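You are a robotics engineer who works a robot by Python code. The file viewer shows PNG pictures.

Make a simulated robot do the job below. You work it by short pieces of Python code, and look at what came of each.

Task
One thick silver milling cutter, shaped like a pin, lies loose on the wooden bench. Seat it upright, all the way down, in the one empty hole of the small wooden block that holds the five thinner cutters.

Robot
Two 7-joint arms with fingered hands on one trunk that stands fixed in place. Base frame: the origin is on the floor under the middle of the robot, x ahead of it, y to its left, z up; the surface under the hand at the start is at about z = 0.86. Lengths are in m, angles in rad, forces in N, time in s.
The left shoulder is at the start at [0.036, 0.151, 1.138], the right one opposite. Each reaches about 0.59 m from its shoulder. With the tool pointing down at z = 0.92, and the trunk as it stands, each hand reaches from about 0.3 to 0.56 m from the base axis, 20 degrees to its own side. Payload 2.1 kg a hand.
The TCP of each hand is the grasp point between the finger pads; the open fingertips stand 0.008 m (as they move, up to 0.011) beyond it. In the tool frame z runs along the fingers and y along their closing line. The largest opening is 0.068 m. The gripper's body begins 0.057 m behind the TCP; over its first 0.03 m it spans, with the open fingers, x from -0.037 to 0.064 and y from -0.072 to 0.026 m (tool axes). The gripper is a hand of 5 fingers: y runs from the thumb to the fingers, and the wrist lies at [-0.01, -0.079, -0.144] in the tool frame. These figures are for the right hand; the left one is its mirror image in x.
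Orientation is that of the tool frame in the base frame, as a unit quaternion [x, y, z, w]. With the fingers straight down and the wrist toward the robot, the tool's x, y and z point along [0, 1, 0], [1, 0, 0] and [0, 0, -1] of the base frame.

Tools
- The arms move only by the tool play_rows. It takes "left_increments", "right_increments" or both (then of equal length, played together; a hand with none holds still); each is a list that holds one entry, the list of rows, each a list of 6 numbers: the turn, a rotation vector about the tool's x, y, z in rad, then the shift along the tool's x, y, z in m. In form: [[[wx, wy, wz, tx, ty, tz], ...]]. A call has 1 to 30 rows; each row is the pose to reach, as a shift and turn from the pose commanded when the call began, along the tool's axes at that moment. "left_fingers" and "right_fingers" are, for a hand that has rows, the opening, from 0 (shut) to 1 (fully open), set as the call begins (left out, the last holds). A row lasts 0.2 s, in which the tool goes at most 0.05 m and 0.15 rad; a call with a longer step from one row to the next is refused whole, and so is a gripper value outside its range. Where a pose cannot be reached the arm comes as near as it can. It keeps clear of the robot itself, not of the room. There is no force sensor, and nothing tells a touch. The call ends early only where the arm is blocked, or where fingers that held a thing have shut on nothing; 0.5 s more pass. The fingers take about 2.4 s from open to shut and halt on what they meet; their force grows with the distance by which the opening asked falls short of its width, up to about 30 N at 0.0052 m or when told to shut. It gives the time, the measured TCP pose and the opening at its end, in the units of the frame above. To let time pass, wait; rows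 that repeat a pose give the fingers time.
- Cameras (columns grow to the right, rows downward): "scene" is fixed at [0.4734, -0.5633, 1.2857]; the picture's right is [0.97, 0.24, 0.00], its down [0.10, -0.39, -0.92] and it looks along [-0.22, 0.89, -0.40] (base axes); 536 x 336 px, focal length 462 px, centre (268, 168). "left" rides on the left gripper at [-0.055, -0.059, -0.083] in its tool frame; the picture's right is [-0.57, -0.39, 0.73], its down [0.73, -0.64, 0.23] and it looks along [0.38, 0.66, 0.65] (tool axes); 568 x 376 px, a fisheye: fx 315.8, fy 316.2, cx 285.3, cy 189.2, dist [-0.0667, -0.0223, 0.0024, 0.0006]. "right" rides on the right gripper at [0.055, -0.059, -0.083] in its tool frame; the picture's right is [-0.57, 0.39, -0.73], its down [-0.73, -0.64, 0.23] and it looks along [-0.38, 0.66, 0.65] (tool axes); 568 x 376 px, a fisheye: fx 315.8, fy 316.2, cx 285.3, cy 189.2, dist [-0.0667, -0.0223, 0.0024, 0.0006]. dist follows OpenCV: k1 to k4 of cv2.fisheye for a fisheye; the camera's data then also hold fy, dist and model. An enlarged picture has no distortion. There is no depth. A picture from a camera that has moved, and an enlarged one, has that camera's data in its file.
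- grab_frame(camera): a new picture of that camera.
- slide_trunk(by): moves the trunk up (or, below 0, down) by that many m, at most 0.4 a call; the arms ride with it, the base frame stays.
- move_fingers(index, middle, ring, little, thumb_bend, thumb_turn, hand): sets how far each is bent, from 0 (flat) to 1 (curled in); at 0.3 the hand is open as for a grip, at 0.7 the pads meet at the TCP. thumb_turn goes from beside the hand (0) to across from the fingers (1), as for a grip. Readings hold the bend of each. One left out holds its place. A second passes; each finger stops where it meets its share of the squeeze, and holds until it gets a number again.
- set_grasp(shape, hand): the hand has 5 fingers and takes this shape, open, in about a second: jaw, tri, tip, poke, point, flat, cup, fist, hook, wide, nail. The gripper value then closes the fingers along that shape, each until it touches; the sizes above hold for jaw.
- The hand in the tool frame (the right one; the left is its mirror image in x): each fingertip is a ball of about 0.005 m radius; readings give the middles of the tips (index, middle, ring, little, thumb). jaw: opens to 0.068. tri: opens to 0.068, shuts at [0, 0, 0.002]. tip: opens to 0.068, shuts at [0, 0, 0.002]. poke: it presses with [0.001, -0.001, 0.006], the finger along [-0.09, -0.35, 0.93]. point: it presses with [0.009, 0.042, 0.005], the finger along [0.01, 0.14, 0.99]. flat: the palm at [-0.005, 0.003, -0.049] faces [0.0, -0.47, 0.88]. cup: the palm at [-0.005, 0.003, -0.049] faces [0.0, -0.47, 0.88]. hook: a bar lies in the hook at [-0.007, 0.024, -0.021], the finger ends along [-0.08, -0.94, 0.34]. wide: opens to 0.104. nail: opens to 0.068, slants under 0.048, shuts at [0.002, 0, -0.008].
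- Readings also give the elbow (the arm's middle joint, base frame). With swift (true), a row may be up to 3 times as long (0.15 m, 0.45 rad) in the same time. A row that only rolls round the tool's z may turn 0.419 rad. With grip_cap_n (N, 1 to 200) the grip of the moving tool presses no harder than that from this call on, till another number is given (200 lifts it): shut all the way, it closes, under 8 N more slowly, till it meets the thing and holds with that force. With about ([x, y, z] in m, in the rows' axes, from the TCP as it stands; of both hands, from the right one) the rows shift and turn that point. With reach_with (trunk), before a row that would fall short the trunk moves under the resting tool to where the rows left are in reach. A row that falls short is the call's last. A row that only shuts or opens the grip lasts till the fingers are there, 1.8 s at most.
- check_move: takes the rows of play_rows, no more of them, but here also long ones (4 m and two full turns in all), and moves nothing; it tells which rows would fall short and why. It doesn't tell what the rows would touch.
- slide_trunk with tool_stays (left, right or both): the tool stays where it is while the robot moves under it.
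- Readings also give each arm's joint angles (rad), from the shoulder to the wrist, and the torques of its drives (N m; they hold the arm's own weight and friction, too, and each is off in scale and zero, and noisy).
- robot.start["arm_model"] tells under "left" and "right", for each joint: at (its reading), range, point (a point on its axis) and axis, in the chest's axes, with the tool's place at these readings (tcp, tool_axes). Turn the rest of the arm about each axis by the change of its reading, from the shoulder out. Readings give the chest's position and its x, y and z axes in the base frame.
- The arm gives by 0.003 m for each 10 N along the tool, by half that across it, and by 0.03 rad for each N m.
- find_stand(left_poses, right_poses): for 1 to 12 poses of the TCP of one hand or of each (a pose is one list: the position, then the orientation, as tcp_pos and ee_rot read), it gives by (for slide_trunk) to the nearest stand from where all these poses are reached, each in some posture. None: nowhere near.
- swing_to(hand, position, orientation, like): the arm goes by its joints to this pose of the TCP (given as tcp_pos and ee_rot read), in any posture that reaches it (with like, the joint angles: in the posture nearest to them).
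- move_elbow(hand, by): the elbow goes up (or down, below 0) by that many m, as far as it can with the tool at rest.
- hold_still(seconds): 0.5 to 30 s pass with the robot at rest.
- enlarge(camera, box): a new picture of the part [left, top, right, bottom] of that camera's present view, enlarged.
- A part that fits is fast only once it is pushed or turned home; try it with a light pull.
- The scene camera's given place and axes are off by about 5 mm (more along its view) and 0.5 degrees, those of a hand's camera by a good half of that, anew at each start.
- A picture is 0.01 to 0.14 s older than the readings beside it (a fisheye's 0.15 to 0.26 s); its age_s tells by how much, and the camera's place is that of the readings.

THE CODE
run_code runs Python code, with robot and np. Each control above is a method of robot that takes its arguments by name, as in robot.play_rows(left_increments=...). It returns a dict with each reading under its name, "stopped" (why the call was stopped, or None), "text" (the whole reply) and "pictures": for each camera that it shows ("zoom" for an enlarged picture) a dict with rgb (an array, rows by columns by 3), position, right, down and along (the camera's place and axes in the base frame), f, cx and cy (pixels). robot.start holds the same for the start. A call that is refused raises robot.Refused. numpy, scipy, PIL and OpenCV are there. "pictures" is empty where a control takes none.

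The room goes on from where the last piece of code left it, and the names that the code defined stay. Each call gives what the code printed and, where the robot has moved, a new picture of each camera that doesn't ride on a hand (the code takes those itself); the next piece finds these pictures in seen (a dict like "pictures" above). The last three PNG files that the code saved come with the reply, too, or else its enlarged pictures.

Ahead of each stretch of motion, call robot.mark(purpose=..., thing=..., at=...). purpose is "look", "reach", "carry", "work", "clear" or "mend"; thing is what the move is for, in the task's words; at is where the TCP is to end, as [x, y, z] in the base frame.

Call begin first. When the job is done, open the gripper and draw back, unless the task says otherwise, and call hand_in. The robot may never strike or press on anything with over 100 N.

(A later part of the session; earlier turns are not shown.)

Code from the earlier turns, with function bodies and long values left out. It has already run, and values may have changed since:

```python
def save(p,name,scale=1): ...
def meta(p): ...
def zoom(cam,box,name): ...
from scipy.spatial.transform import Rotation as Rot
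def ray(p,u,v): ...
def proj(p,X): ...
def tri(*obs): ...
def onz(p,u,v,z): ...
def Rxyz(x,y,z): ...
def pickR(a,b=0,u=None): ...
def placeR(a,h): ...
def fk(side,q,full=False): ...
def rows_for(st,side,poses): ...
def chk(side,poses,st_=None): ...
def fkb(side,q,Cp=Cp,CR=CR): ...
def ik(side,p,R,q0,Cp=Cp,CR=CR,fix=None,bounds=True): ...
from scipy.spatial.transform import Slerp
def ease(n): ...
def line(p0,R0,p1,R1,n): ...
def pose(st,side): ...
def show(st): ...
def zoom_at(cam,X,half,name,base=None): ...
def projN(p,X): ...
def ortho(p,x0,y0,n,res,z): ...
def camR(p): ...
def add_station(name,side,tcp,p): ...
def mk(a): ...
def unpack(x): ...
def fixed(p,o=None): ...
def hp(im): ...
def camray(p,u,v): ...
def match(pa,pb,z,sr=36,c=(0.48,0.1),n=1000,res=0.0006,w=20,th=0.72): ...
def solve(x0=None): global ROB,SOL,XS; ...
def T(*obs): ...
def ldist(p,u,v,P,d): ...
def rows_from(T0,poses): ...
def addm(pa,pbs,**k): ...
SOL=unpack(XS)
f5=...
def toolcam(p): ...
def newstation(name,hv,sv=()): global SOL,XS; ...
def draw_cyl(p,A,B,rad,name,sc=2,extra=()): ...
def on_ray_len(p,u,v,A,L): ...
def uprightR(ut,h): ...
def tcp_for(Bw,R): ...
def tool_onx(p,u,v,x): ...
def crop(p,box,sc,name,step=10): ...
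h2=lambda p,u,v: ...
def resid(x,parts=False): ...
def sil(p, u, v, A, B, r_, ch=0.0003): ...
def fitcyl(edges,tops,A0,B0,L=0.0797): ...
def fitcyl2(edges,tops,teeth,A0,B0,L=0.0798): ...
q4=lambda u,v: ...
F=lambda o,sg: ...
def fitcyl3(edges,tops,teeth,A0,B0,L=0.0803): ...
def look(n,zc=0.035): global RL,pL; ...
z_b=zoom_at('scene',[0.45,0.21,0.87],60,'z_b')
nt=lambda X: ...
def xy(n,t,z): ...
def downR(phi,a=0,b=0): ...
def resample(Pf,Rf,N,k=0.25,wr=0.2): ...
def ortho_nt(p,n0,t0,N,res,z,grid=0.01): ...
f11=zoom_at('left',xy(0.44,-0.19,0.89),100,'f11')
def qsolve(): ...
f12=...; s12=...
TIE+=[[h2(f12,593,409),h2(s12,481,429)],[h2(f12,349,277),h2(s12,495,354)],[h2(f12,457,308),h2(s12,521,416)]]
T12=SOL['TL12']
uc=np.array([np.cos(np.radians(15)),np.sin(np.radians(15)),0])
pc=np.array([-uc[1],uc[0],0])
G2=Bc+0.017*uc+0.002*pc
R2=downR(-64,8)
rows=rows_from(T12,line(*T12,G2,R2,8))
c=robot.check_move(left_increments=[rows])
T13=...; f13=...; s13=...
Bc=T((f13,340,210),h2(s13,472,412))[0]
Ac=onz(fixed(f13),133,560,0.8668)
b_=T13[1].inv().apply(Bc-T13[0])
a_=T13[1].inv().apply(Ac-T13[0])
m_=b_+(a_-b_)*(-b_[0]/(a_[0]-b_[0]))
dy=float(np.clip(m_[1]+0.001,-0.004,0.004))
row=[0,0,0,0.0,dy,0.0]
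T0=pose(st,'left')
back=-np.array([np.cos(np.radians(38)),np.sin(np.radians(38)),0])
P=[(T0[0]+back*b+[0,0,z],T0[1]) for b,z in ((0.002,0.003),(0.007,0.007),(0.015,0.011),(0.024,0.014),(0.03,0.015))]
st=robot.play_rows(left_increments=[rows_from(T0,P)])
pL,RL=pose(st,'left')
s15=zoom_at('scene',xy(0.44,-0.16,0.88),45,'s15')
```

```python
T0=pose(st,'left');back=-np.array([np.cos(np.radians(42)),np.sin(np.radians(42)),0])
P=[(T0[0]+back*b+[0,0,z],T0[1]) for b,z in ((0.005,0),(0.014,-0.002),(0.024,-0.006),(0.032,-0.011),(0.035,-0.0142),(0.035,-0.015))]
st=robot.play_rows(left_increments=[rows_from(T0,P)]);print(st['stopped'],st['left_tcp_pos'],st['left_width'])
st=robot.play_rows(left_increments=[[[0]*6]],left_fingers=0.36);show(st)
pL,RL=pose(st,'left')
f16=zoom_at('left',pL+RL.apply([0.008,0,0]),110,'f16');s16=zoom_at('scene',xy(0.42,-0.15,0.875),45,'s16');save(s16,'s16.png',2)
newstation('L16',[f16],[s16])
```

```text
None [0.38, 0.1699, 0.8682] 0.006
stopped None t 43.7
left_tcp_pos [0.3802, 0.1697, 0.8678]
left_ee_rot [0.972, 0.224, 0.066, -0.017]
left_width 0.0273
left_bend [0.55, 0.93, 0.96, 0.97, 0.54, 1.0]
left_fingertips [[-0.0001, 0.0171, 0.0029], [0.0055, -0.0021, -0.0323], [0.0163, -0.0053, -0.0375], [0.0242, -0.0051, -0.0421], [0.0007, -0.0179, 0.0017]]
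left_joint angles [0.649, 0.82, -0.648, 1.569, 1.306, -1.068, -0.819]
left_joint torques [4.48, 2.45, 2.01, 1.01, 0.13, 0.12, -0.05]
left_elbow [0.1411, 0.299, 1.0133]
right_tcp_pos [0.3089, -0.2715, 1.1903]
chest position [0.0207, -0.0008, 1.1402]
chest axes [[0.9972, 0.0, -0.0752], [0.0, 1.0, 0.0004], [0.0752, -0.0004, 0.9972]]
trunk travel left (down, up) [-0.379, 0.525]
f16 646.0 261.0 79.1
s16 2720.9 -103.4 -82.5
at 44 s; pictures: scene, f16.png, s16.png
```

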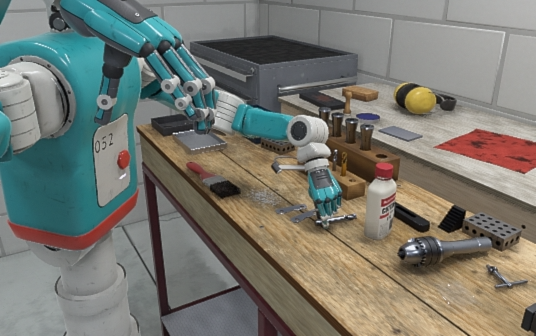

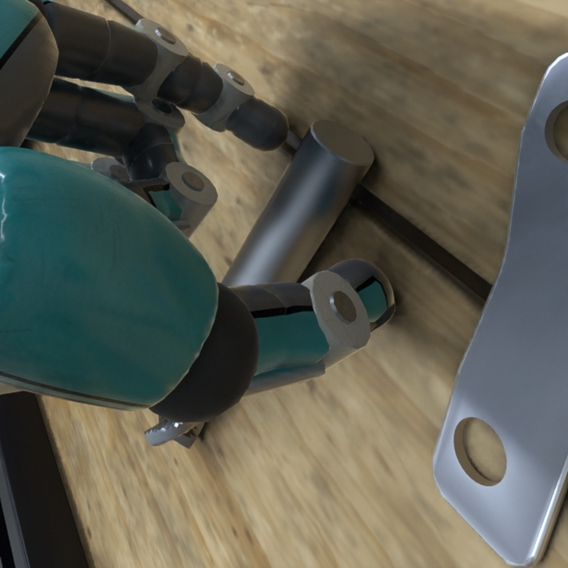

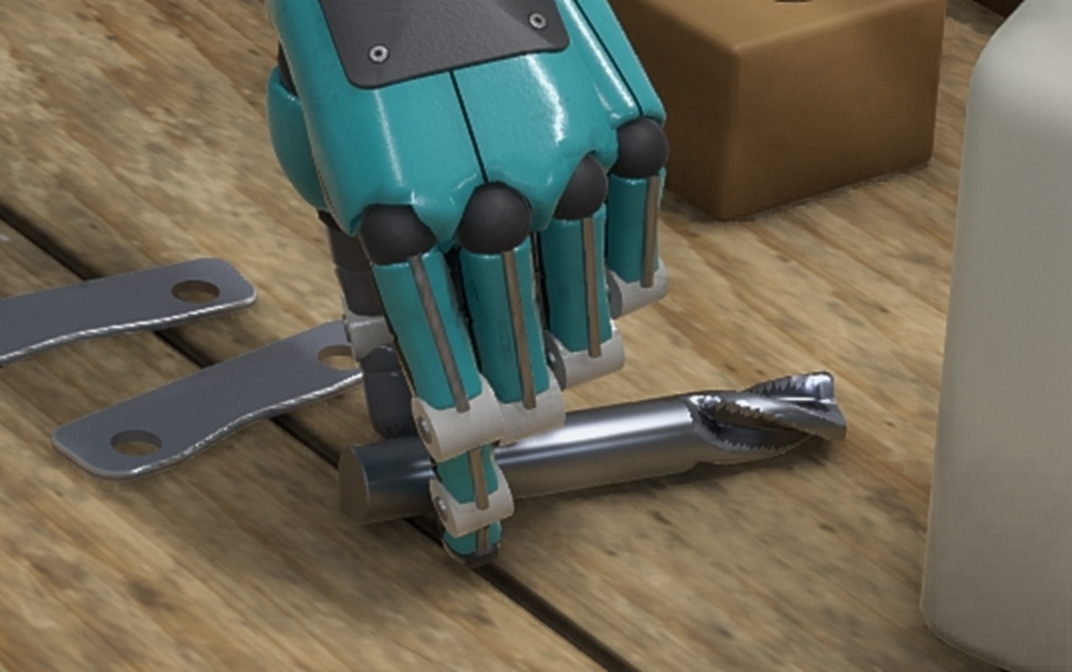

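```python
addm(f16,[f11,f12,s16,f13],sr=20,c=(0.40,0.19),n=700,res=0.00025,w=24);TIE+=[[(f16,342,144),h2(s16,352,484)]];qsolve();T16=SOL['TL16']
Bc=T(*TIE[-1])[0];Ac=T((f16,175,432),h2(s16,833,407));print(Ac);Ac=Ac[0]
edges=[F(h2(s16,u,v),0.0002) for u,v in [(380,441),(385,519),(580,411),(580,487),(680,396),(680,472)]]+[F((f16,u,v),0.00015) for u,v in [(305,133),(226,275),(370,168),(300,277)]]
A,B,rr=fitcyl3([e for e in edges],[F((f16,175,432),0.001),F(h2(s16,833,407),0.0005)],None,Ac,Bc)
print(A,B,Bc,np.linalg.norm(Ac-Bc),np.degrees(np.arctan2(*(A-B)[[1,0]])),np.degrees(np.arctan2(*(Ac-Bc)[[1,0]])))
draw_cyl(fixed(f16),A,B,rr,'d1.png',1);draw_cyl(fixed(s16),A,B,rr,'d2.png',2)
print('index hubs closed',[SOL['TL7'][1].inv().apply(T(*t)[0]-SOL['TL7'][0]) for t in TIE[3:6]])
```

```text
15 11 13 3 z 0.8606772056985359 last [-0.0001 -0.0006  0.0015  0.0011 -0.0007  0.0016]
(array([0.4381, 0.2056, 0.8654]), [0.0005, 0.0005])
[-0.4 -0.3 -1.  -1.1 -1.3 -0.5  0.9  0.2  1.3 -0.   0.1  0.9  0.4  0.8  0.1  0.1  0.  -0.4]
[0.4384 0.205  0.8658] [0.3701 0.1628 0.8664] [0.3693 0.1626 0.8664] 0.08119863557926468 31.69921350923779 31.981906586583676
index hubs closed [array([-0.012 ,  0.018 , -0.0213]), array([-0.0106,  0.0128, -0.0052]), array([-0.0052, -0.0136, -0.0096])]
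at 44 s; pictures: d1.png, d2.png
```

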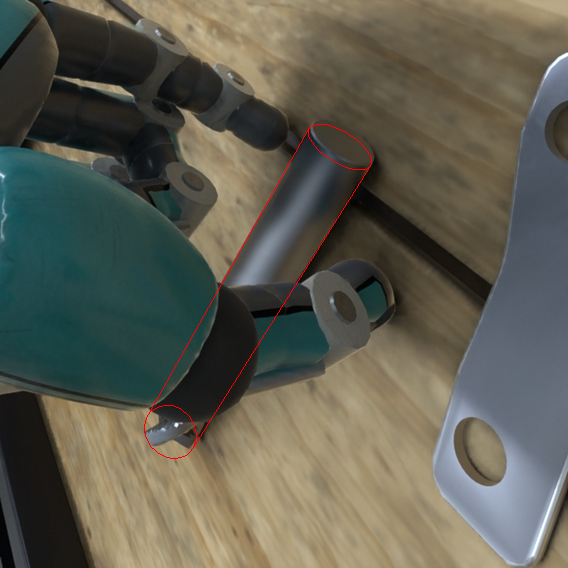

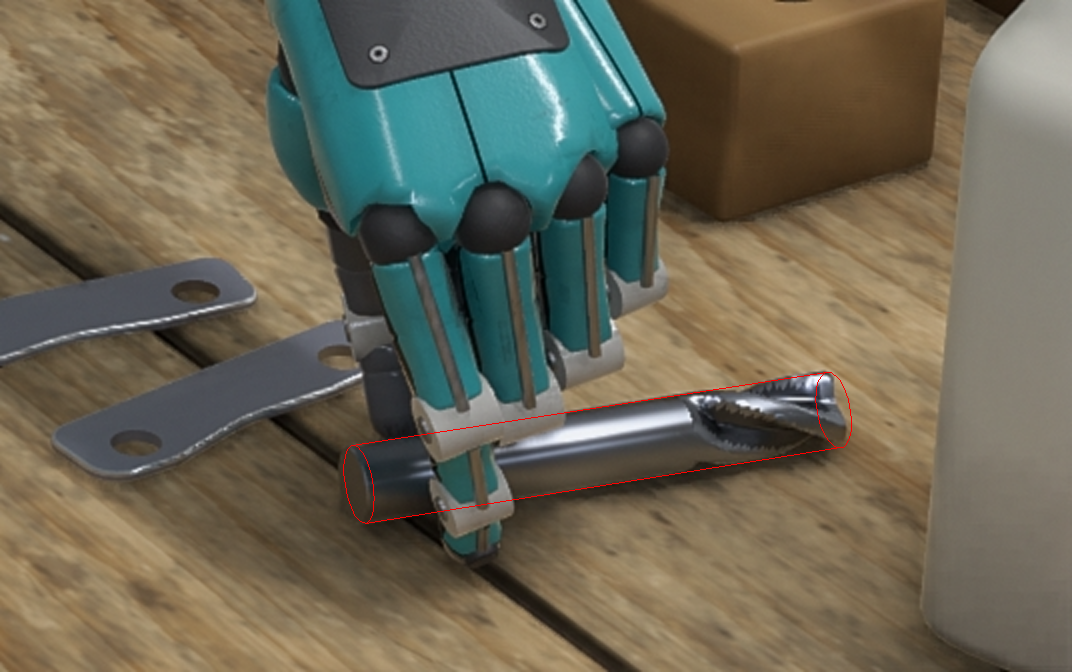

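```python
uc=(A-B)*[1,1,0];uc/=np.linalg.norm(uc);pc=np.array([-uc[1],uc[0],0]);A0,B0=A.copy(),B.copy()
R3=downR(-54.5,8,3);PIN=np.array([-0.0005,-0.0004,0.0023])
Gp=A-0.0145*uc;Gp[2]=0.8664;G3=Gp-R3.apply(PIN)
P=line(*T16,G3,R3,7);P=[(p+[0,0,0.002*np.sin(np.pi*(i+1)/7)],R) for i,(p,R) in enumerate(P)]
rows=rows_from(T16,P);c=robot.check_move(left_increments=[rows]);print(c['text'][:100],nt(G3+R3.apply([0.005,0.03,-0.02])))
if c['text'].startswith('every'):
    robot.mark(purpose='mend',thing='thick silver milling cutter',at=[float(v) for v in G3])
    st=robot.play_rows(left_increments=[rows]);show(st)
    pL,RL=pose(st,'left')
    f17=zoom_at('left',pL+RL.apply([-0.01,0,0]),110,'f17');s17=zoom_at('scene',xy(0.42,-0.15,0.875),45,'s17');save(s17,'s17.png',2)
    newstation('L17',[f17],[s17])
    addm(f17,[f11,f12,f16,s16,f13],sr=20,c=(0.42,0.2),n=700,res=0.00025,w=24);qsolve();T17=SOL['TL17']
    for tp in ([-0.001,0.0175,0.0028],[0.0002,-0.018,0.0018]):
        X=T17[0]+T17[1].apply(tp);print((X-A)@uc,(X-A)@pc,X[2]-SOL['z'])
    draw_cyl(fixed(f17),A,B,rr,'f17.png',2);draw_cyl(fixed(s17),A,B,rr,'s17.png',2)
```

```text
every row is in reach
left fingertips at the last pose, as now bent (base frame): [[0.437, 0.183, 0. [ 0.4383 -0.1909  0.8908]
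stopped None t 45.6
left_tcp_pos [0.4262, 0.198, 0.8693]
left_ee_rot [0.949, 0.306, 0.073, 0.002]
left_width 0.0265
left_bend [0.56, 0.93, 0.95, 0.97, 0.55, 1.0]
left_fingertips [[-0.0001, 0.0171, 0.0029], [0.0055, -0.0021, -0.0323], [0.0163, -0.0053, -0.0375], [0.0248, -0.0045, -0.041], [-0.0009, -0.0171, 0.0016]]
left_joint angles [0.764, 0.721, -0.611, 1.248, 1.328, -1.028, -0.908]
left_joint torques [4.02, 1.8, 0.85, 0.24, -0.28, 0.02, -0.07]
left_elbow [0.1646, 0.2839, 1.0179]
right_tcp_pos [0.3089, -0.2738, 1.1896]
chest position [0.021, -0.0009, 1.1401]
chest axes [[0.9972, 0.0001, -0.0743], [0.0, 1.0, 0.0009], [0.0743, -0.0009, 0.9972]]
trunk travel left (down, up) [-0.379, 0.525]
f17 676.2 186.2 161.4
s17 2720.9 -103.4 -82.5
14 19 7 16 6 z 0.8605927702576858 last [-0.0011 -0.001   0.0005 -0.001  -0.0001 -0.0011]
-0.014933536699269438 -0.0173673390216366 0.007154797966177018
-0.01623315826718317 0.018138192739037277 0.006556301373043638
at 46 s; pictures: scene, f17.png, s17.png
```

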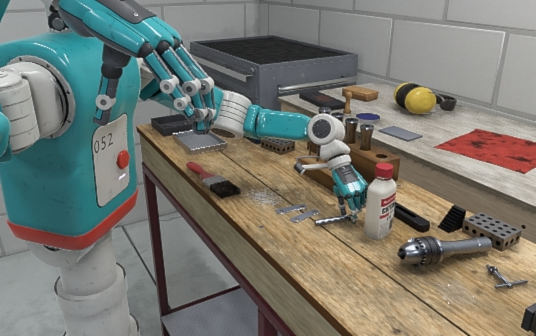

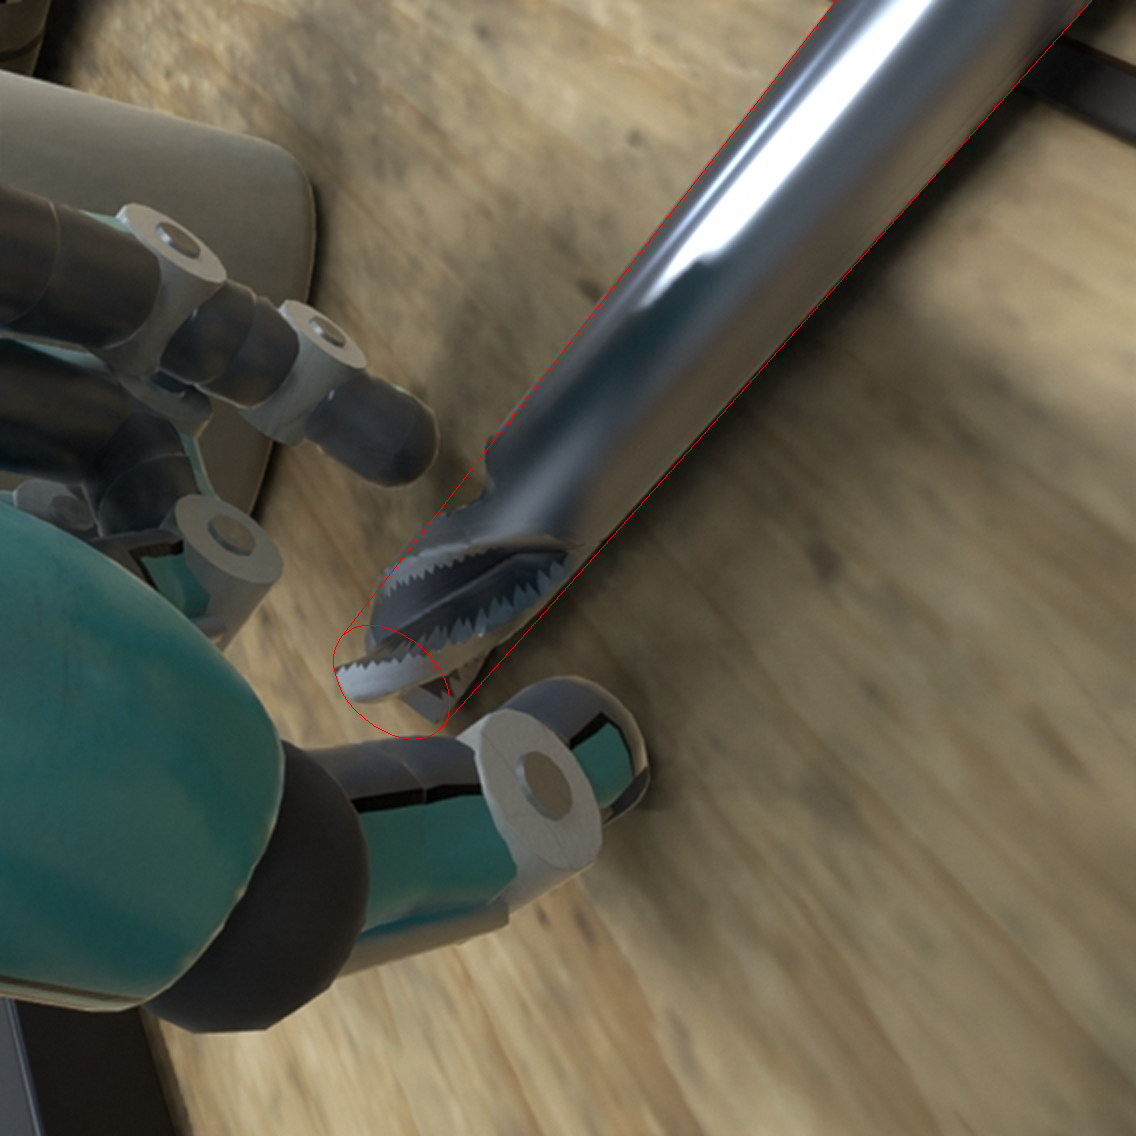

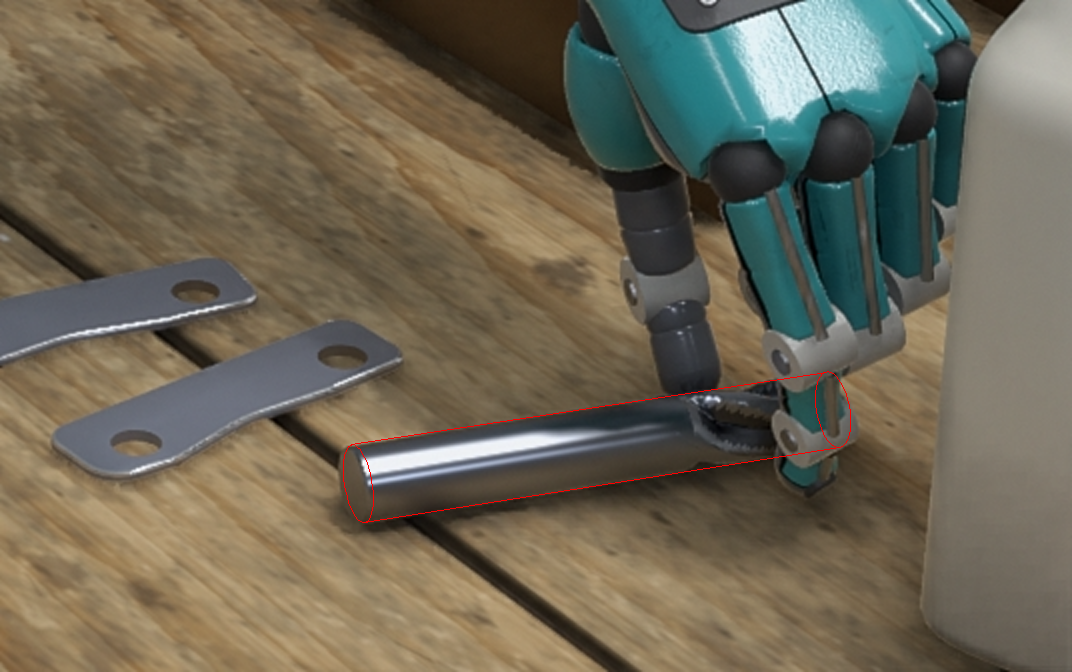

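```python
d=0.0015*uc+[0,0,-0.001];Tg=(T17[0]+d,T17[1])
st=robot.play_rows(left_increments=[rows_from(T17,[Tg]*7)],left_fingers=0.0,grip_cap_n=5);show(st)
pL,RL=pose(st,'left')
f18=zoom_at('left',pL+RL.apply([-0.01,0,0]),110,'f18');s18=zoom_at('scene',xy(0.42,-0.15,0.875),45,'s18');s18['st']='S'
draw_cyl(fixed(s18),A,B,rr,'s18.png',2)
```

```text
stopped None t 47.3
left_tcp_pos [0.4283, 0.1978, 0.8693]
left_ee_rot [0.95, 0.304, 0.073, 0.002]
left_width 0.0
left_bend [0.66, 0.96, 0.98, 0.99, 0.69, 1.0]
left_fingertips [[-0.0016, 0.0028, 0.0024], [0.0048, -0.0019, -0.0341], [0.0161, -0.0048, -0.0391], [0.0245, -0.0055, -0.0439], [-0.0009, -0.0131, 0.0029]]
left_joint angles [0.782, 0.709, -0.614, 1.22, 1.33, -1.035, -0.922]
left_joint torques [2.08, 1.63, -0.02, -0.14, -0.3, -0.03, -0.12]
left_elbow [0.1641, 0.2819, 1.0176]
right_tcp_pos [0.3089, -0.2739, 1.1895]
chest position [0.0191, -0.0006, 1.1397]
chest axes [[0.9973, 0.0, -0.0733], [0.0001, 1.0, 0.001], [0.0733, -0.001, 0.9973]]
trunk travel left (down, up) [-0.379, 0.525]
f18 680.6 189.2 169.8
s18 2720.9 -103.4 -82.5
at 47 s; pictures: scene, f18.png, s18.png
```

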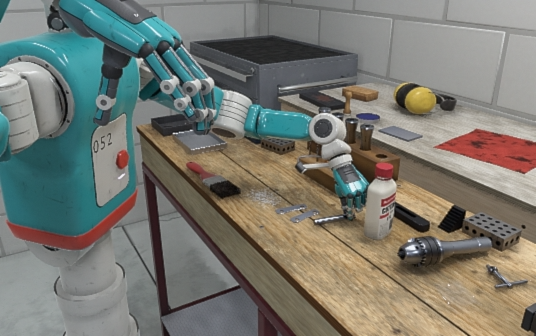

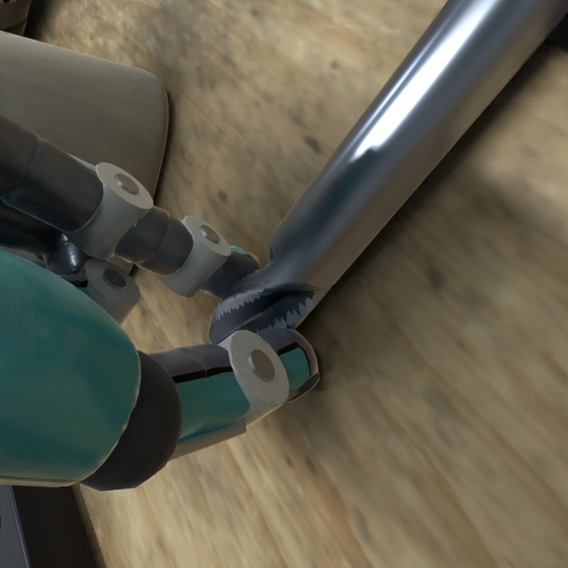

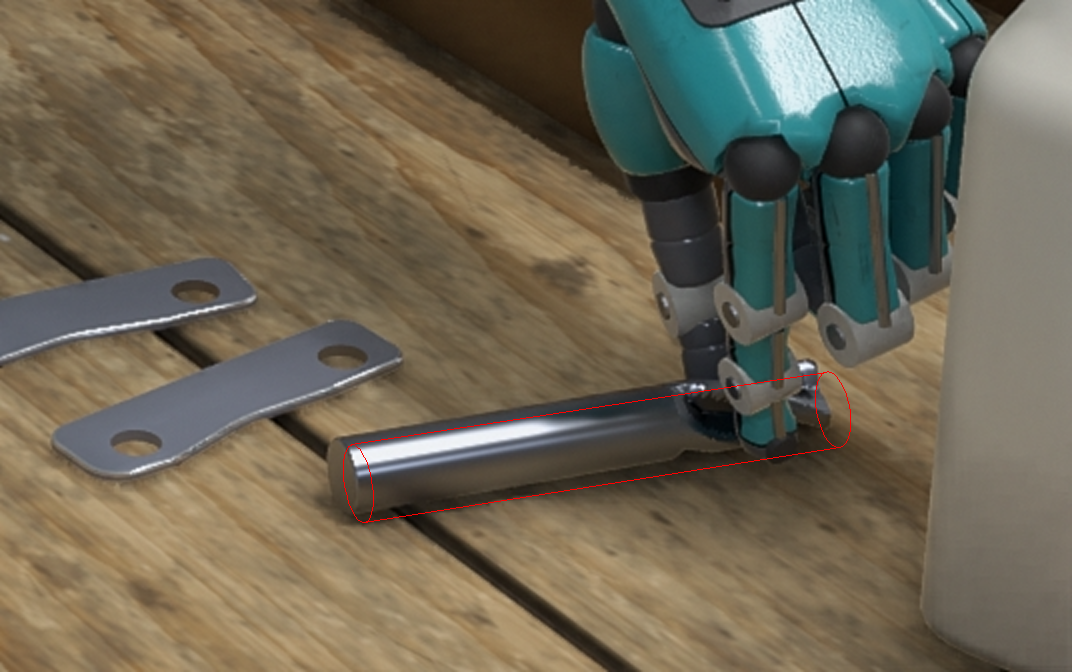

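```python
T0=pose(st,'left')
P=[(T0[0]-uc*b+[0,0,z],T0[1]) for b,z in ((0,0.002),(0.0005,0.005),(0.0012,0.009),(0.002,0.013),(0.003,0.016))]
st=robot.play_rows(left_increments=[rows_from(T0,P)]);show(st)
pL,RL=pose(st,'left')
f19=zoom_at('left',pL+RL.apply([-0.01,0,0]),110,'f19');s19=zoom_at('scene',xy(0.42,-0.15,0.88),45,'s19');save(s19,'s19.png',2);save(f19,'f19.png',2)
```

```text
stopped None t 49.5
left_tcp_pos [0.4237, 0.1959, 0.882]
left_ee_rot [0.949, 0.305, 0.074, 0.002]
left_width 0.0
left_bend [0.64, 0.98, 0.99, 1.0, 0.69, 1.0]
left_fingertips [[-0.0013, 0.0049, 0.0027], [0.0057, -0.0026, -0.0356], [0.0165, -0.004, -0.0413], [0.0246, -0.0043, -0.0443], [-0.0011, -0.012, 0.0038]]
left_joint angles [0.764, 0.752, -0.604, 1.326, 1.321, -1.056, -0.848]
left_joint torques [5.14, 1.94, 1.95, 1.13, 0.19, 0.15, -0.04]
left_elbow [0.1582, 0.2887, 1.0218]
right_tcp_pos [0.3085, -0.2707, 1.1891]
chest position [0.0208, -0.0004, 1.1395]
chest axes [[0.9971, 0.0, -0.0755], [0.0, 1.0, 0.0003], [0.0755, -0.0003, 0.9971]]
trunk travel left (down, up) [-0.379, 0.525]
f19 678.0 191.9 161.7
s19 2748.9 -107.2 -70.2
at 50 s; pictures: scene, s19.png, f19.png
```

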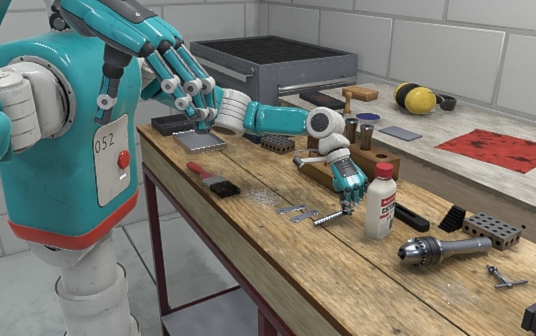

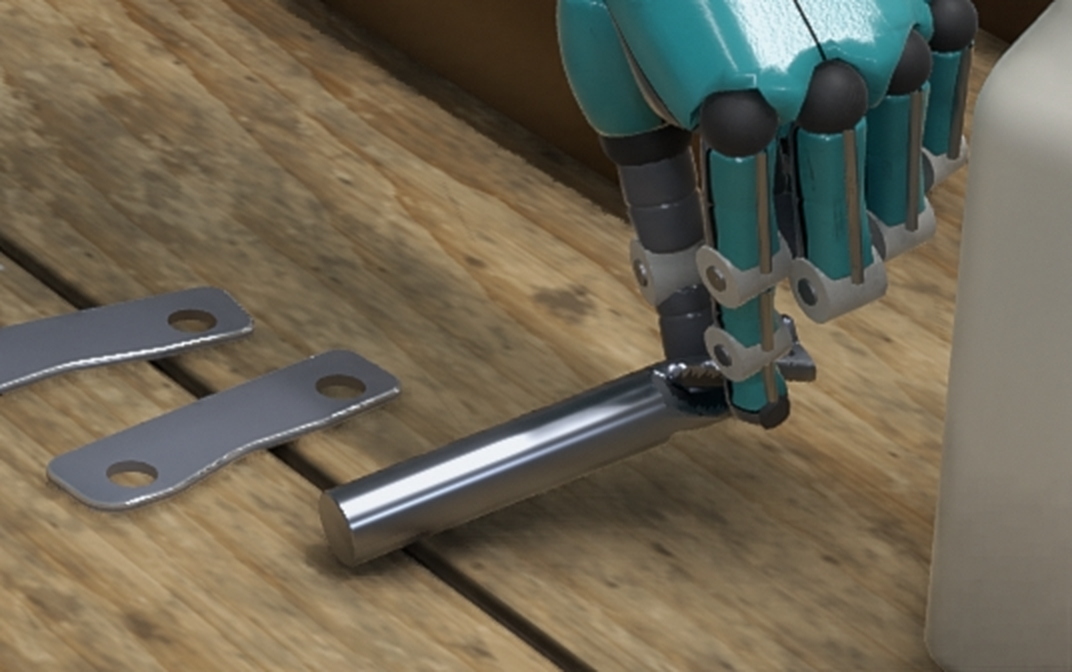

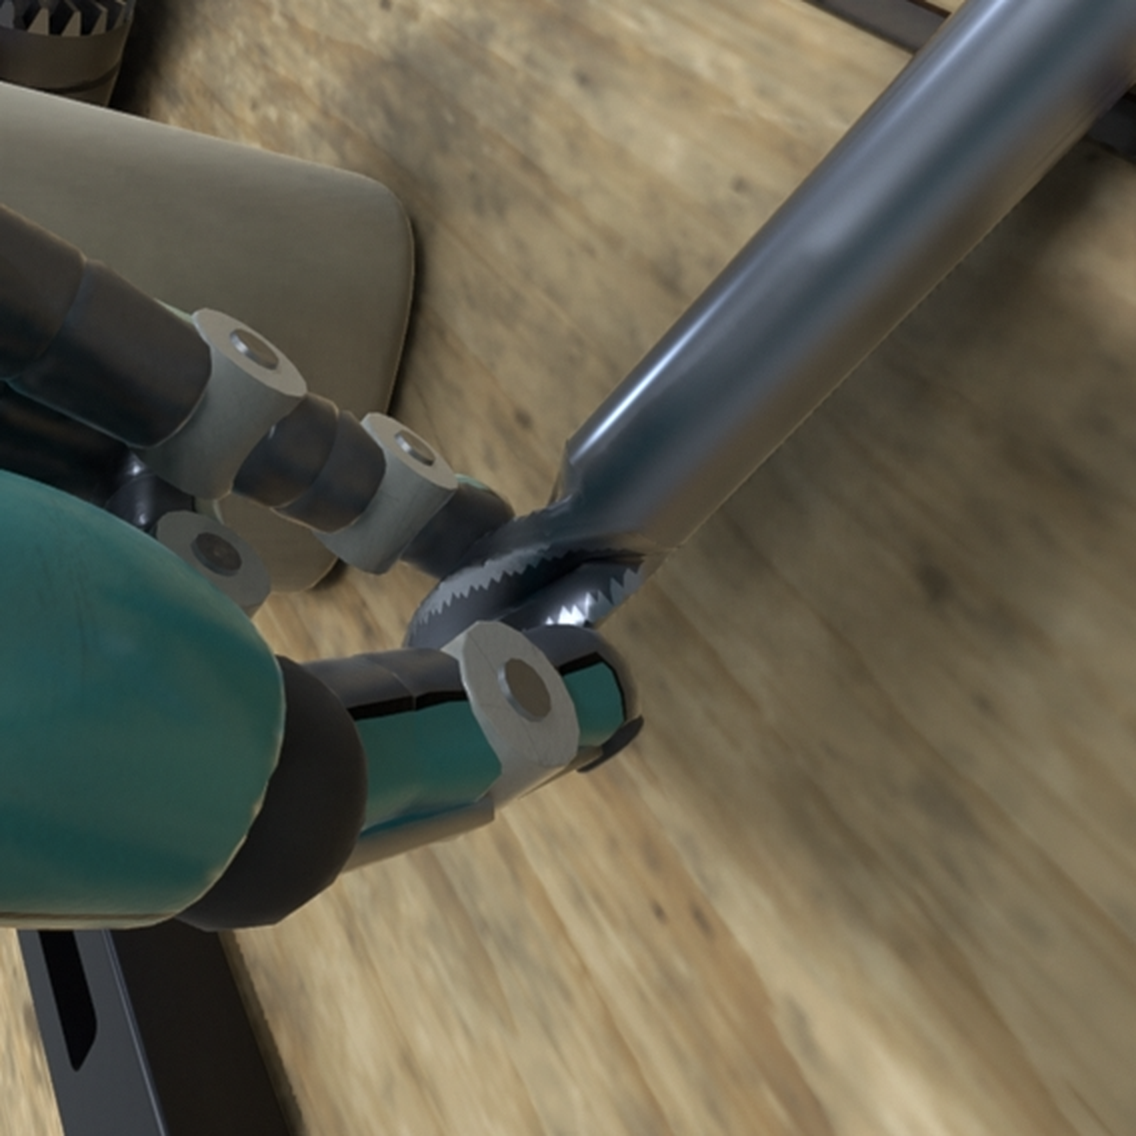

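```python
newstation('L19',[f19],[s19])
addm(f19,[f11,f12,f16,f17,f13],sr=20,c=(0.42,0.2),n=700,res=0.00025,w=24)
TIE+=[[h2(f19,255,349),h2(s19,716,275)],[h2(f19,415,447),h2(s19,722,355)],[h2(f19,525,688),h2(s19,640,271)]]
qsolve();T19=SOL['TL19']
print([ (T19[1].inv().apply(T(*t)[0]-T19[0]),T(*t)[1]) for t in TIE[-3:]])
edges=[F(h2(s19,u,v),0.0002) for u,v in [(335,486),(640,370),(365,562),(660,442),(319,510),(330,545)]]+[F(h2(f19,u,v),0.00015) for u,v in [(965,0),(570,440),(1136,82),(680,548)]]
A,B,rr=fitcyl3(edges,[],None,A0+[-0.004,0.003,0.018],B0+[-0.002,0.003,0])
def rep(Tk,A,B):
    a,b=Tk[1].inv().apply(A-Tk[0]),Tk[1].inv().apply(B-Tk[0]);u=(a-b)/np.linalg.norm(a-b);print('A',A,'B',B,'tool',a,b,u)
    for t in np.array(st['left_fingertips'])[[0,4]]:
        d=t-a;o=d-u*(d@u);print(' from tip',round(-d@u,4),o,round(np.linalg.norm(o),4))
    return a,b,u
rep(T19,A,B);draw_cyl(fixed(f19),A,B,rr,'d1.png',1);draw_cyl(fixed(s19),A,B,rr,'d2.png',2)
```

```text
35 27 9 29 11 z 0.8605184591390046 last [-0.0002  0.0004  0.0011 -0.0008 -0.0001 -0.0003]
[(array([-0.0088,  0.0115, -0.0222]), [0.0, 0.0]), (array([-0.0067,  0.0071, -0.0059]), [0.0002, 0.0002]), (array([-0.0069, -0.0172, -0.0096]), [0.0001, 0.0001])]
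[ 0.6 -1.5  0.6 -1.9 -0.3  0.3  0.1 -0.1  0.1 -0.1 -0.  -0.3]
A [0.431  0.2057 0.8802] B [0.3678 0.1583 0.866 ] tool [ 0.0111 -0.0035  0.0043] [-0.0691 -0.0022  0.0075] [ 0.9991 -0.0164 -0.0403]
 from tip 0.0125 [ 0.0001  0.0082 -0.0021] 0.0085
 from tip 0.012 [-0.0002 -0.0087 -0.0009] 0.0087
at 50 s; pictures: d1.png, d2.png
```

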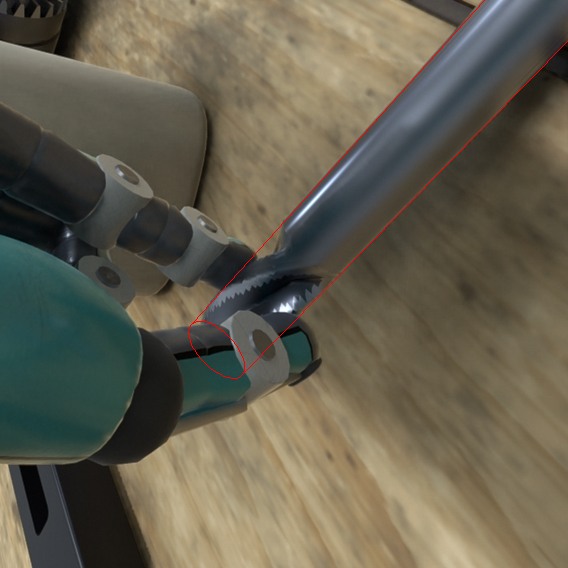

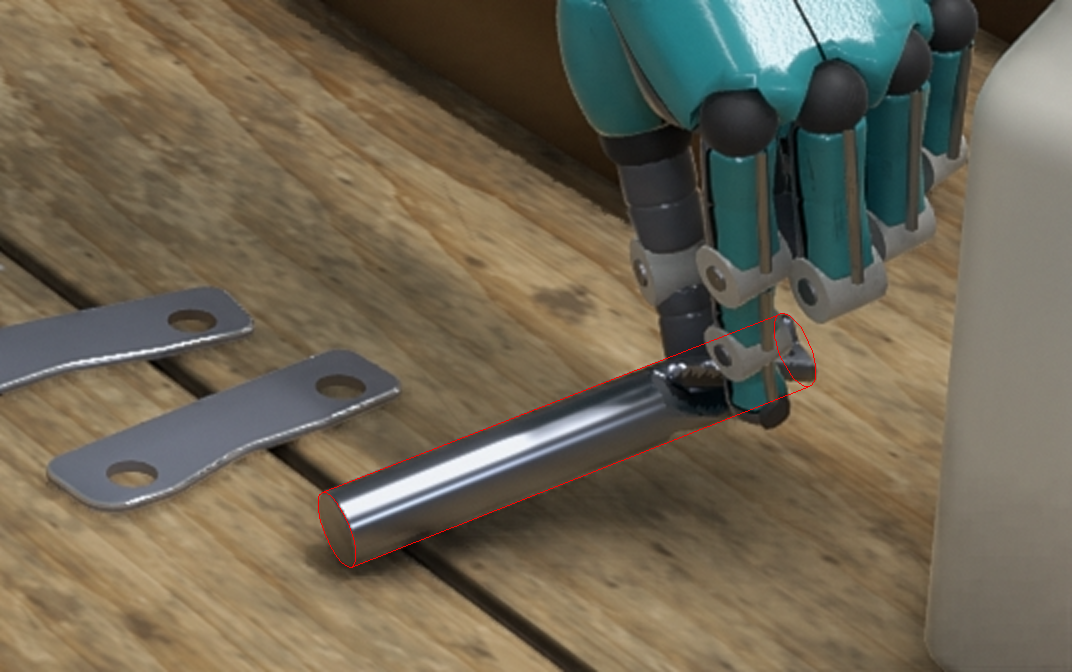

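```python
uc=(A-B)*[1,1,0];uc/=np.linalg.norm(uc);zv=np.array([0,0,1.]);th0=np.arcsin((A-B)[2]/0.0803)
PIN=np.array([-0.0012,-0.0035,0.0032]);pin0=T19[0]+T19[1].apply(PIN)
arc=lambda th:0.068*(np.cos(th)*uc+np.sin(th)*zv)+0.0075*(-np.sin(th)*uc+np.cos(th)*zv)
R4=downR(-54,18,-1);sl=Slerp([0,1],Rot.concatenate([T19[1],R4]));P=[]
for t in ease(13):
    th=th0+(np.radians(82)-th0)*t;R=sl(min(t,1));P.append((pin0+arc(th)-arc(th0)+zv*(0.001*t+0.008*t**6)-R.apply(PIN),R))
rows=rows_from(T19,P);c=robot.check_move(left_increments=[rows]);print(c['text'][:60])
if c['text'].startswith('every'):
    robot.mark(purpose='carry',thing='thick silver milling cutter',at=[0.42,0.30,0.942])
    st=robot.play_rows(left_increments=[rows]);show(st)
    pL,RL=pose(st,'left')
    f20=zoom_at('left',pL+[0,0,-0.02],105,'f20');s20=zoom_at('scene',pL+[0.008,0,-0.03],48,'s20');save(s20,'s20.png',2);save(f20,'f20.png',2)
    newstation('L20',[f20],[s20])
```

```text
every row is in reach
left fingertips at the last pose, as n
stopped None t 52.6
left_tcp_pos [0.3734, 0.1561, 0.9395]
left_ee_rot [0.94, 0.303, 0.147, -0.057]
left_width 0.0006
left_bend [0.62, 0.99, 1.0, 1.0, 0.68, 1.0]
left_fingertips [[-0.0005, 0.0068, 0.0046], [0.0055, -0.0016, -0.037], [0.0157, -0.0042, -0.042], [0.0244, -0.0035, -0.0449], [-0.001, -0.01, 0.0018]]
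left_joint angles [0.71, 0.934, -0.646, 2.0, 0.993, -1.171, -0.284]
left_joint torques [4.7, 1.85, 2.22, 0.66, 0.02, 0.2, -0.07]
left_elbow [0.1364, 0.3157, 1.037]
right_tcp_pos [0.3086, -0.2708, 1.189]
chest position [0.0204, -0.0005, 1.1399]
chest axes [[0.9972, 0.0, -0.075], [0.0, 1.0, 0.0004], [0.075, -0.0004, 0.9972]]
trunk travel left (down, up) [-0.379, 0.525]
f20 673.7 106.4 130.7
s20 2577.1 -5.6 -16.2
at 53 s; pictures: scene, s20.png, f20.png
```

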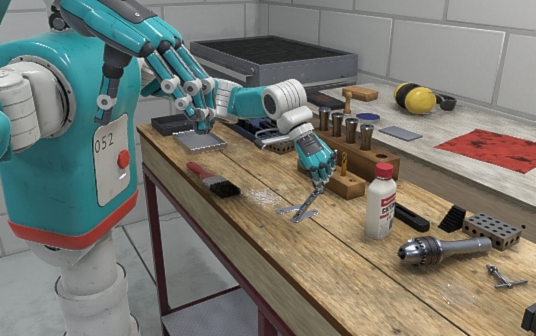

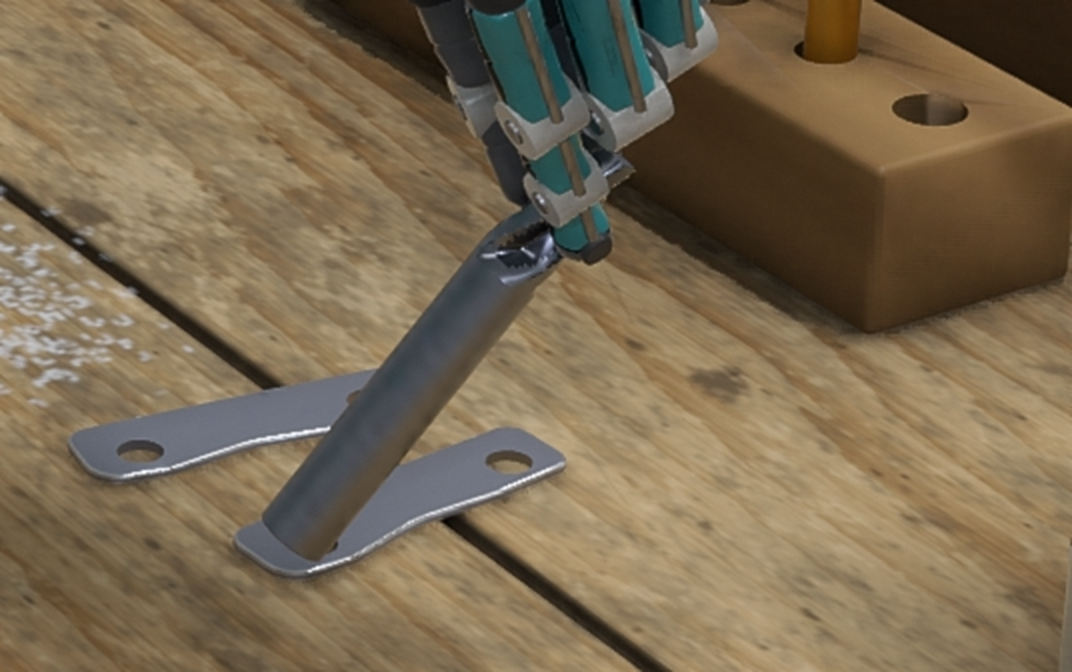

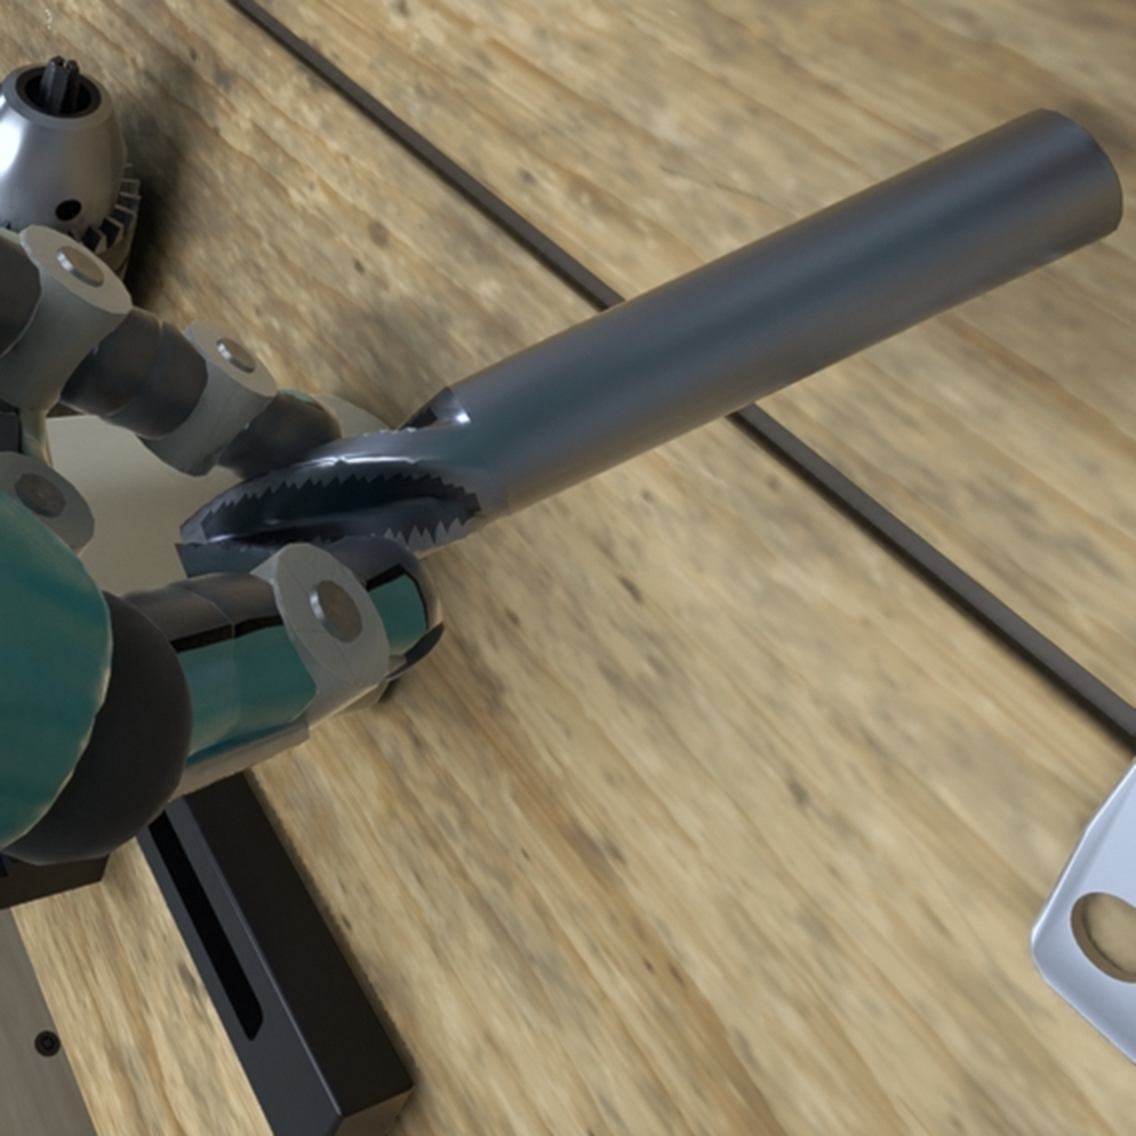

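```python
addm(f20,[f11,f12,f16,f17,f19,s20,f5],sr=20,c=(0.40,0.15),n=800,res=0.0003,w=24)
TIE+=[[h2(f20,81,266),h2(s20,512,131)],[h2(f20,236,355),h2(s20,540,203)]]
qsolve();T20=SOL['TL20']
print([ (T20[1].inv().apply(T(*t)[0]-T20[0]),T(*t)[1]) for t in TIE[-2:]])
edges=[F(h2(s20,u,v),0.0002) for u,v in [(263,516),(475,251),(370,381),(327,552),(533,291),(430,424),(290,548),(310,558)]]+[F(h2(f20,u,v),0.00015) for u,v in [(1030,112),(449,387),(750,245),(1112,232),(510,513),(800,378),(1090,135),(1120,185)]]
pin=T20[0]+T20[1].apply(PIN);dd=np.cos(0.87)*uc+np.sin(0.87)*zv
A,B,rr=fitcyl3(edges,[],None,pin+0.012*dd,pin-0.068*dd)
At,Bt,ut=rep(T20,A,B);print('elev',np.degrees(np.arcsin((A-B)[2]/0.0803)),'in hand',np.degrees(np.arctan2(-ut[2],ut[0])))
draw_cyl(fixed(f20),A,B,rr,'d1.png',1);draw_cyl(fixed(s20),A,B,rr,'d2.png',2)
```

```text
46 31 20 11 24 52 13 z 0.8605189073027493 last [-0.0003  0.0011  0.0012 -0.002  -0.0011  0.0024]
[(array([-0.0091,  0.0137, -0.0218]), [0.0, 0.0]), (array([-0.0069,  0.0104, -0.0054]), [0.0, 0.0])]
[-1.7 -1.4 -0.9  0.1 -2.7 -0.1 -2.3 -3.6  0.8 -0.4 -0.   0.7 -0.5 -0.1  0.8  1.  -0.  -2.2]
A [0.3797 0.1617 0.9456] B [0.3358 0.1391 0.8823] tool [ 0.0091  0.0002 -0.0021] [-0.057  -0.0064  0.043 ] [ 0.8234  0.0814 -0.5615]
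 from tip 0.0112 [-0.0004  0.0075  0.0005] 0.0076
 from tip 0.0114 [-0.0008 -0.0092 -0.0025] 0.0096
elev 52.01436316861512 in hand 34.29186987012027
at 53 s; pictures: d1.png, d2.png
```

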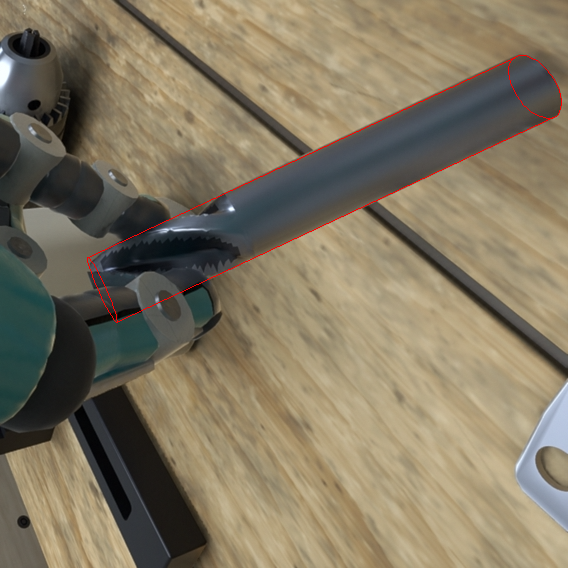

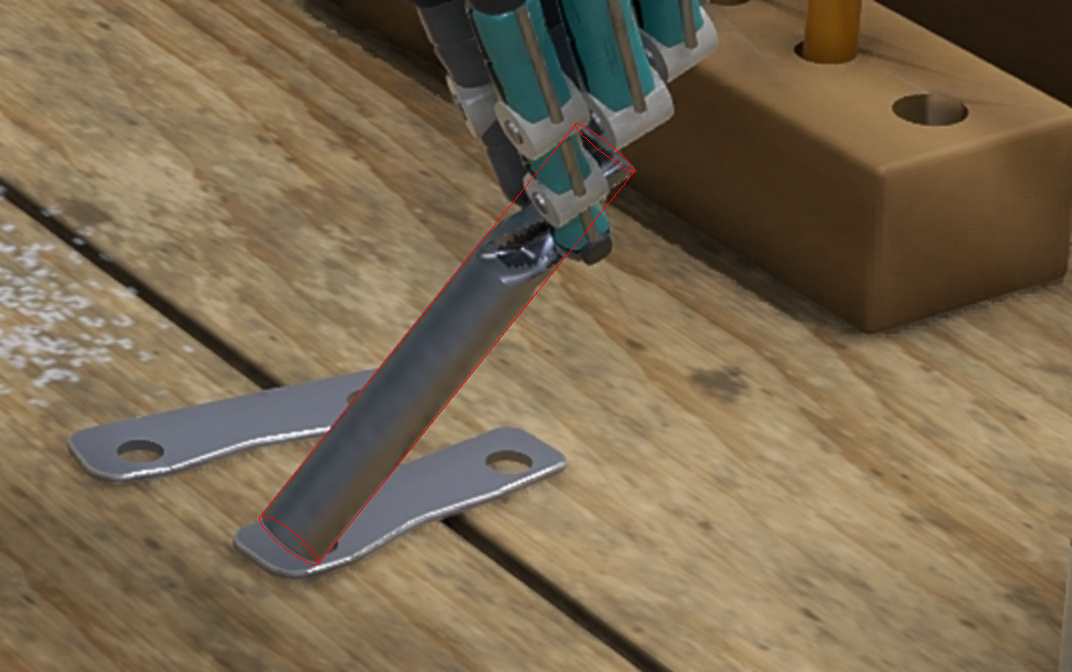

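```python
H=T(*TIE[0])[0];print(H)
def upr(ut,R):
    v=R.apply(ut);ax=np.cross(v,[0,0,1]);return Rot.from_rotvec(ax/np.linalg.norm(ax)*np.arccos(np.clip(v[2],-1,1)))*R
UR=Rot.from_rotvec([0,0,np.radians(25)])*upr(ut,T20[1]);p1=tcp_for(H+[0,0,0.02],UR)
c0=T20[0];c1=np.array([0.38,0.185,0.985]);c2=np.array([0.415,0.28,1.0]);c3=p1
sl=Slerp([0,1],Rot.concatenate([T20[1],UR]));P=[]
for t in ease(12):
    P.append(((1-t)**3*c0+3*t*(1-t)**2*c1+3*t*t*(1-t)*c2+t**3*c3,sl(min(1,t/0.7))))
pe=tcp_for(H+[0,0,-0.028],UR)
print(UR.as_matrix());print([nt(pe+UR.apply(v)) for v in ([0,0,0],[-0.055,-0.059,-0.083],[0.01,-0.079,-0.144],[0,-0.017,-0.01],[0,-0.034,-0.05])])
c=robot.check_move(left_increments=[rows_from(T20,P+[(pe,UR)])]);print(c['text'][:200])
if c['text'].startswith('every'):
    st=robot.play_rows(left_increments=[rows_from(T20,P)]);show(st)
    pL,RL=pose(st,'left')
    f21=zoom_at('left',H+[0,0,0.05],125,'f21');g21=zoom_at('left',H+[0,0,0.012],50,'g21');s21=zoom_at('scene',H+[0.008,0,0.05],48,'s21');save(s21,'s21.png',2);save(f21,'f21.png',2);save(g21,'g21.png',2)
    newstation('L21',[f21,g21],[s21])
```

```text
[0.4207 0.3    0.8941]
[[ 0.2257  0.861   0.4558]
 [ 0.5206 -0.5021  0.6906]
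 [ 0.8234  0.0814 -0.5615]]
[array([ 0.5065, -0.0867,  0.9377]), array([ 0.3952, -0.055 ,  0.9342]), array([ 0.375 , -0.0323,  1.0203]), array([ 0.4941, -0.0719,  0.9419]), array([ 0.4573, -0.0622,  0.963 ])]
every row is in reach
left fingertips at the last pose, as now bent (base frame): [[0.428, 0.296, 0.934], [0.403, 0.275, 0.962], [0.401, 0.278, 0.973], [0.402, 0.28, 0.982], [0.412, 0.303, 0.934]]
stopped None t 55.5
left_tcp_pos [0.4196, 0.2977, 0.9848]
left_ee_rot [0.756, 0.458, 0.422, -0.202]
left_width 0.0002
left_bend [0.65, 0.99, 1.0, 1.0, 0.68, 1.0]
left_fingertips [[-0.0024, 0.0052, 0.0039], [0.0055, -0.0016, -0.037], [0.017, -0.0037, -0.0419], [0.0244, -0.0035, -0.0449], [-0.0009, -0.0111, 0.0028]]
left_joint angles [0.569, 1.114, -0.583, 1.981, 0.188, -1.031, 0.028]
left_joint torques [3.88, 3.46, 2.44, 0.99, -0.28, 0.06, -0.05]
left_elbow [0.1069, 0.3398, 1.0515]
right_tcp_pos [0.3085, -0.2704, 1.1891]
chest position [0.0203, -0.0001, 1.1399]
chest axes [[0.9972, 0.0, -0.0749], [0.0, 1.0, 0.0], [0.0749, 0.0, 0.9972]]
trunk travel left (down, up) [-0.379, 0.525]
f21 457.2 17.5 238.8
g21 1023.6 -461.2 384.2
s21 2542.5 -194.7 236.9
at 56 s; pictures: scene, s21.png, f21.png, g21.png
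```

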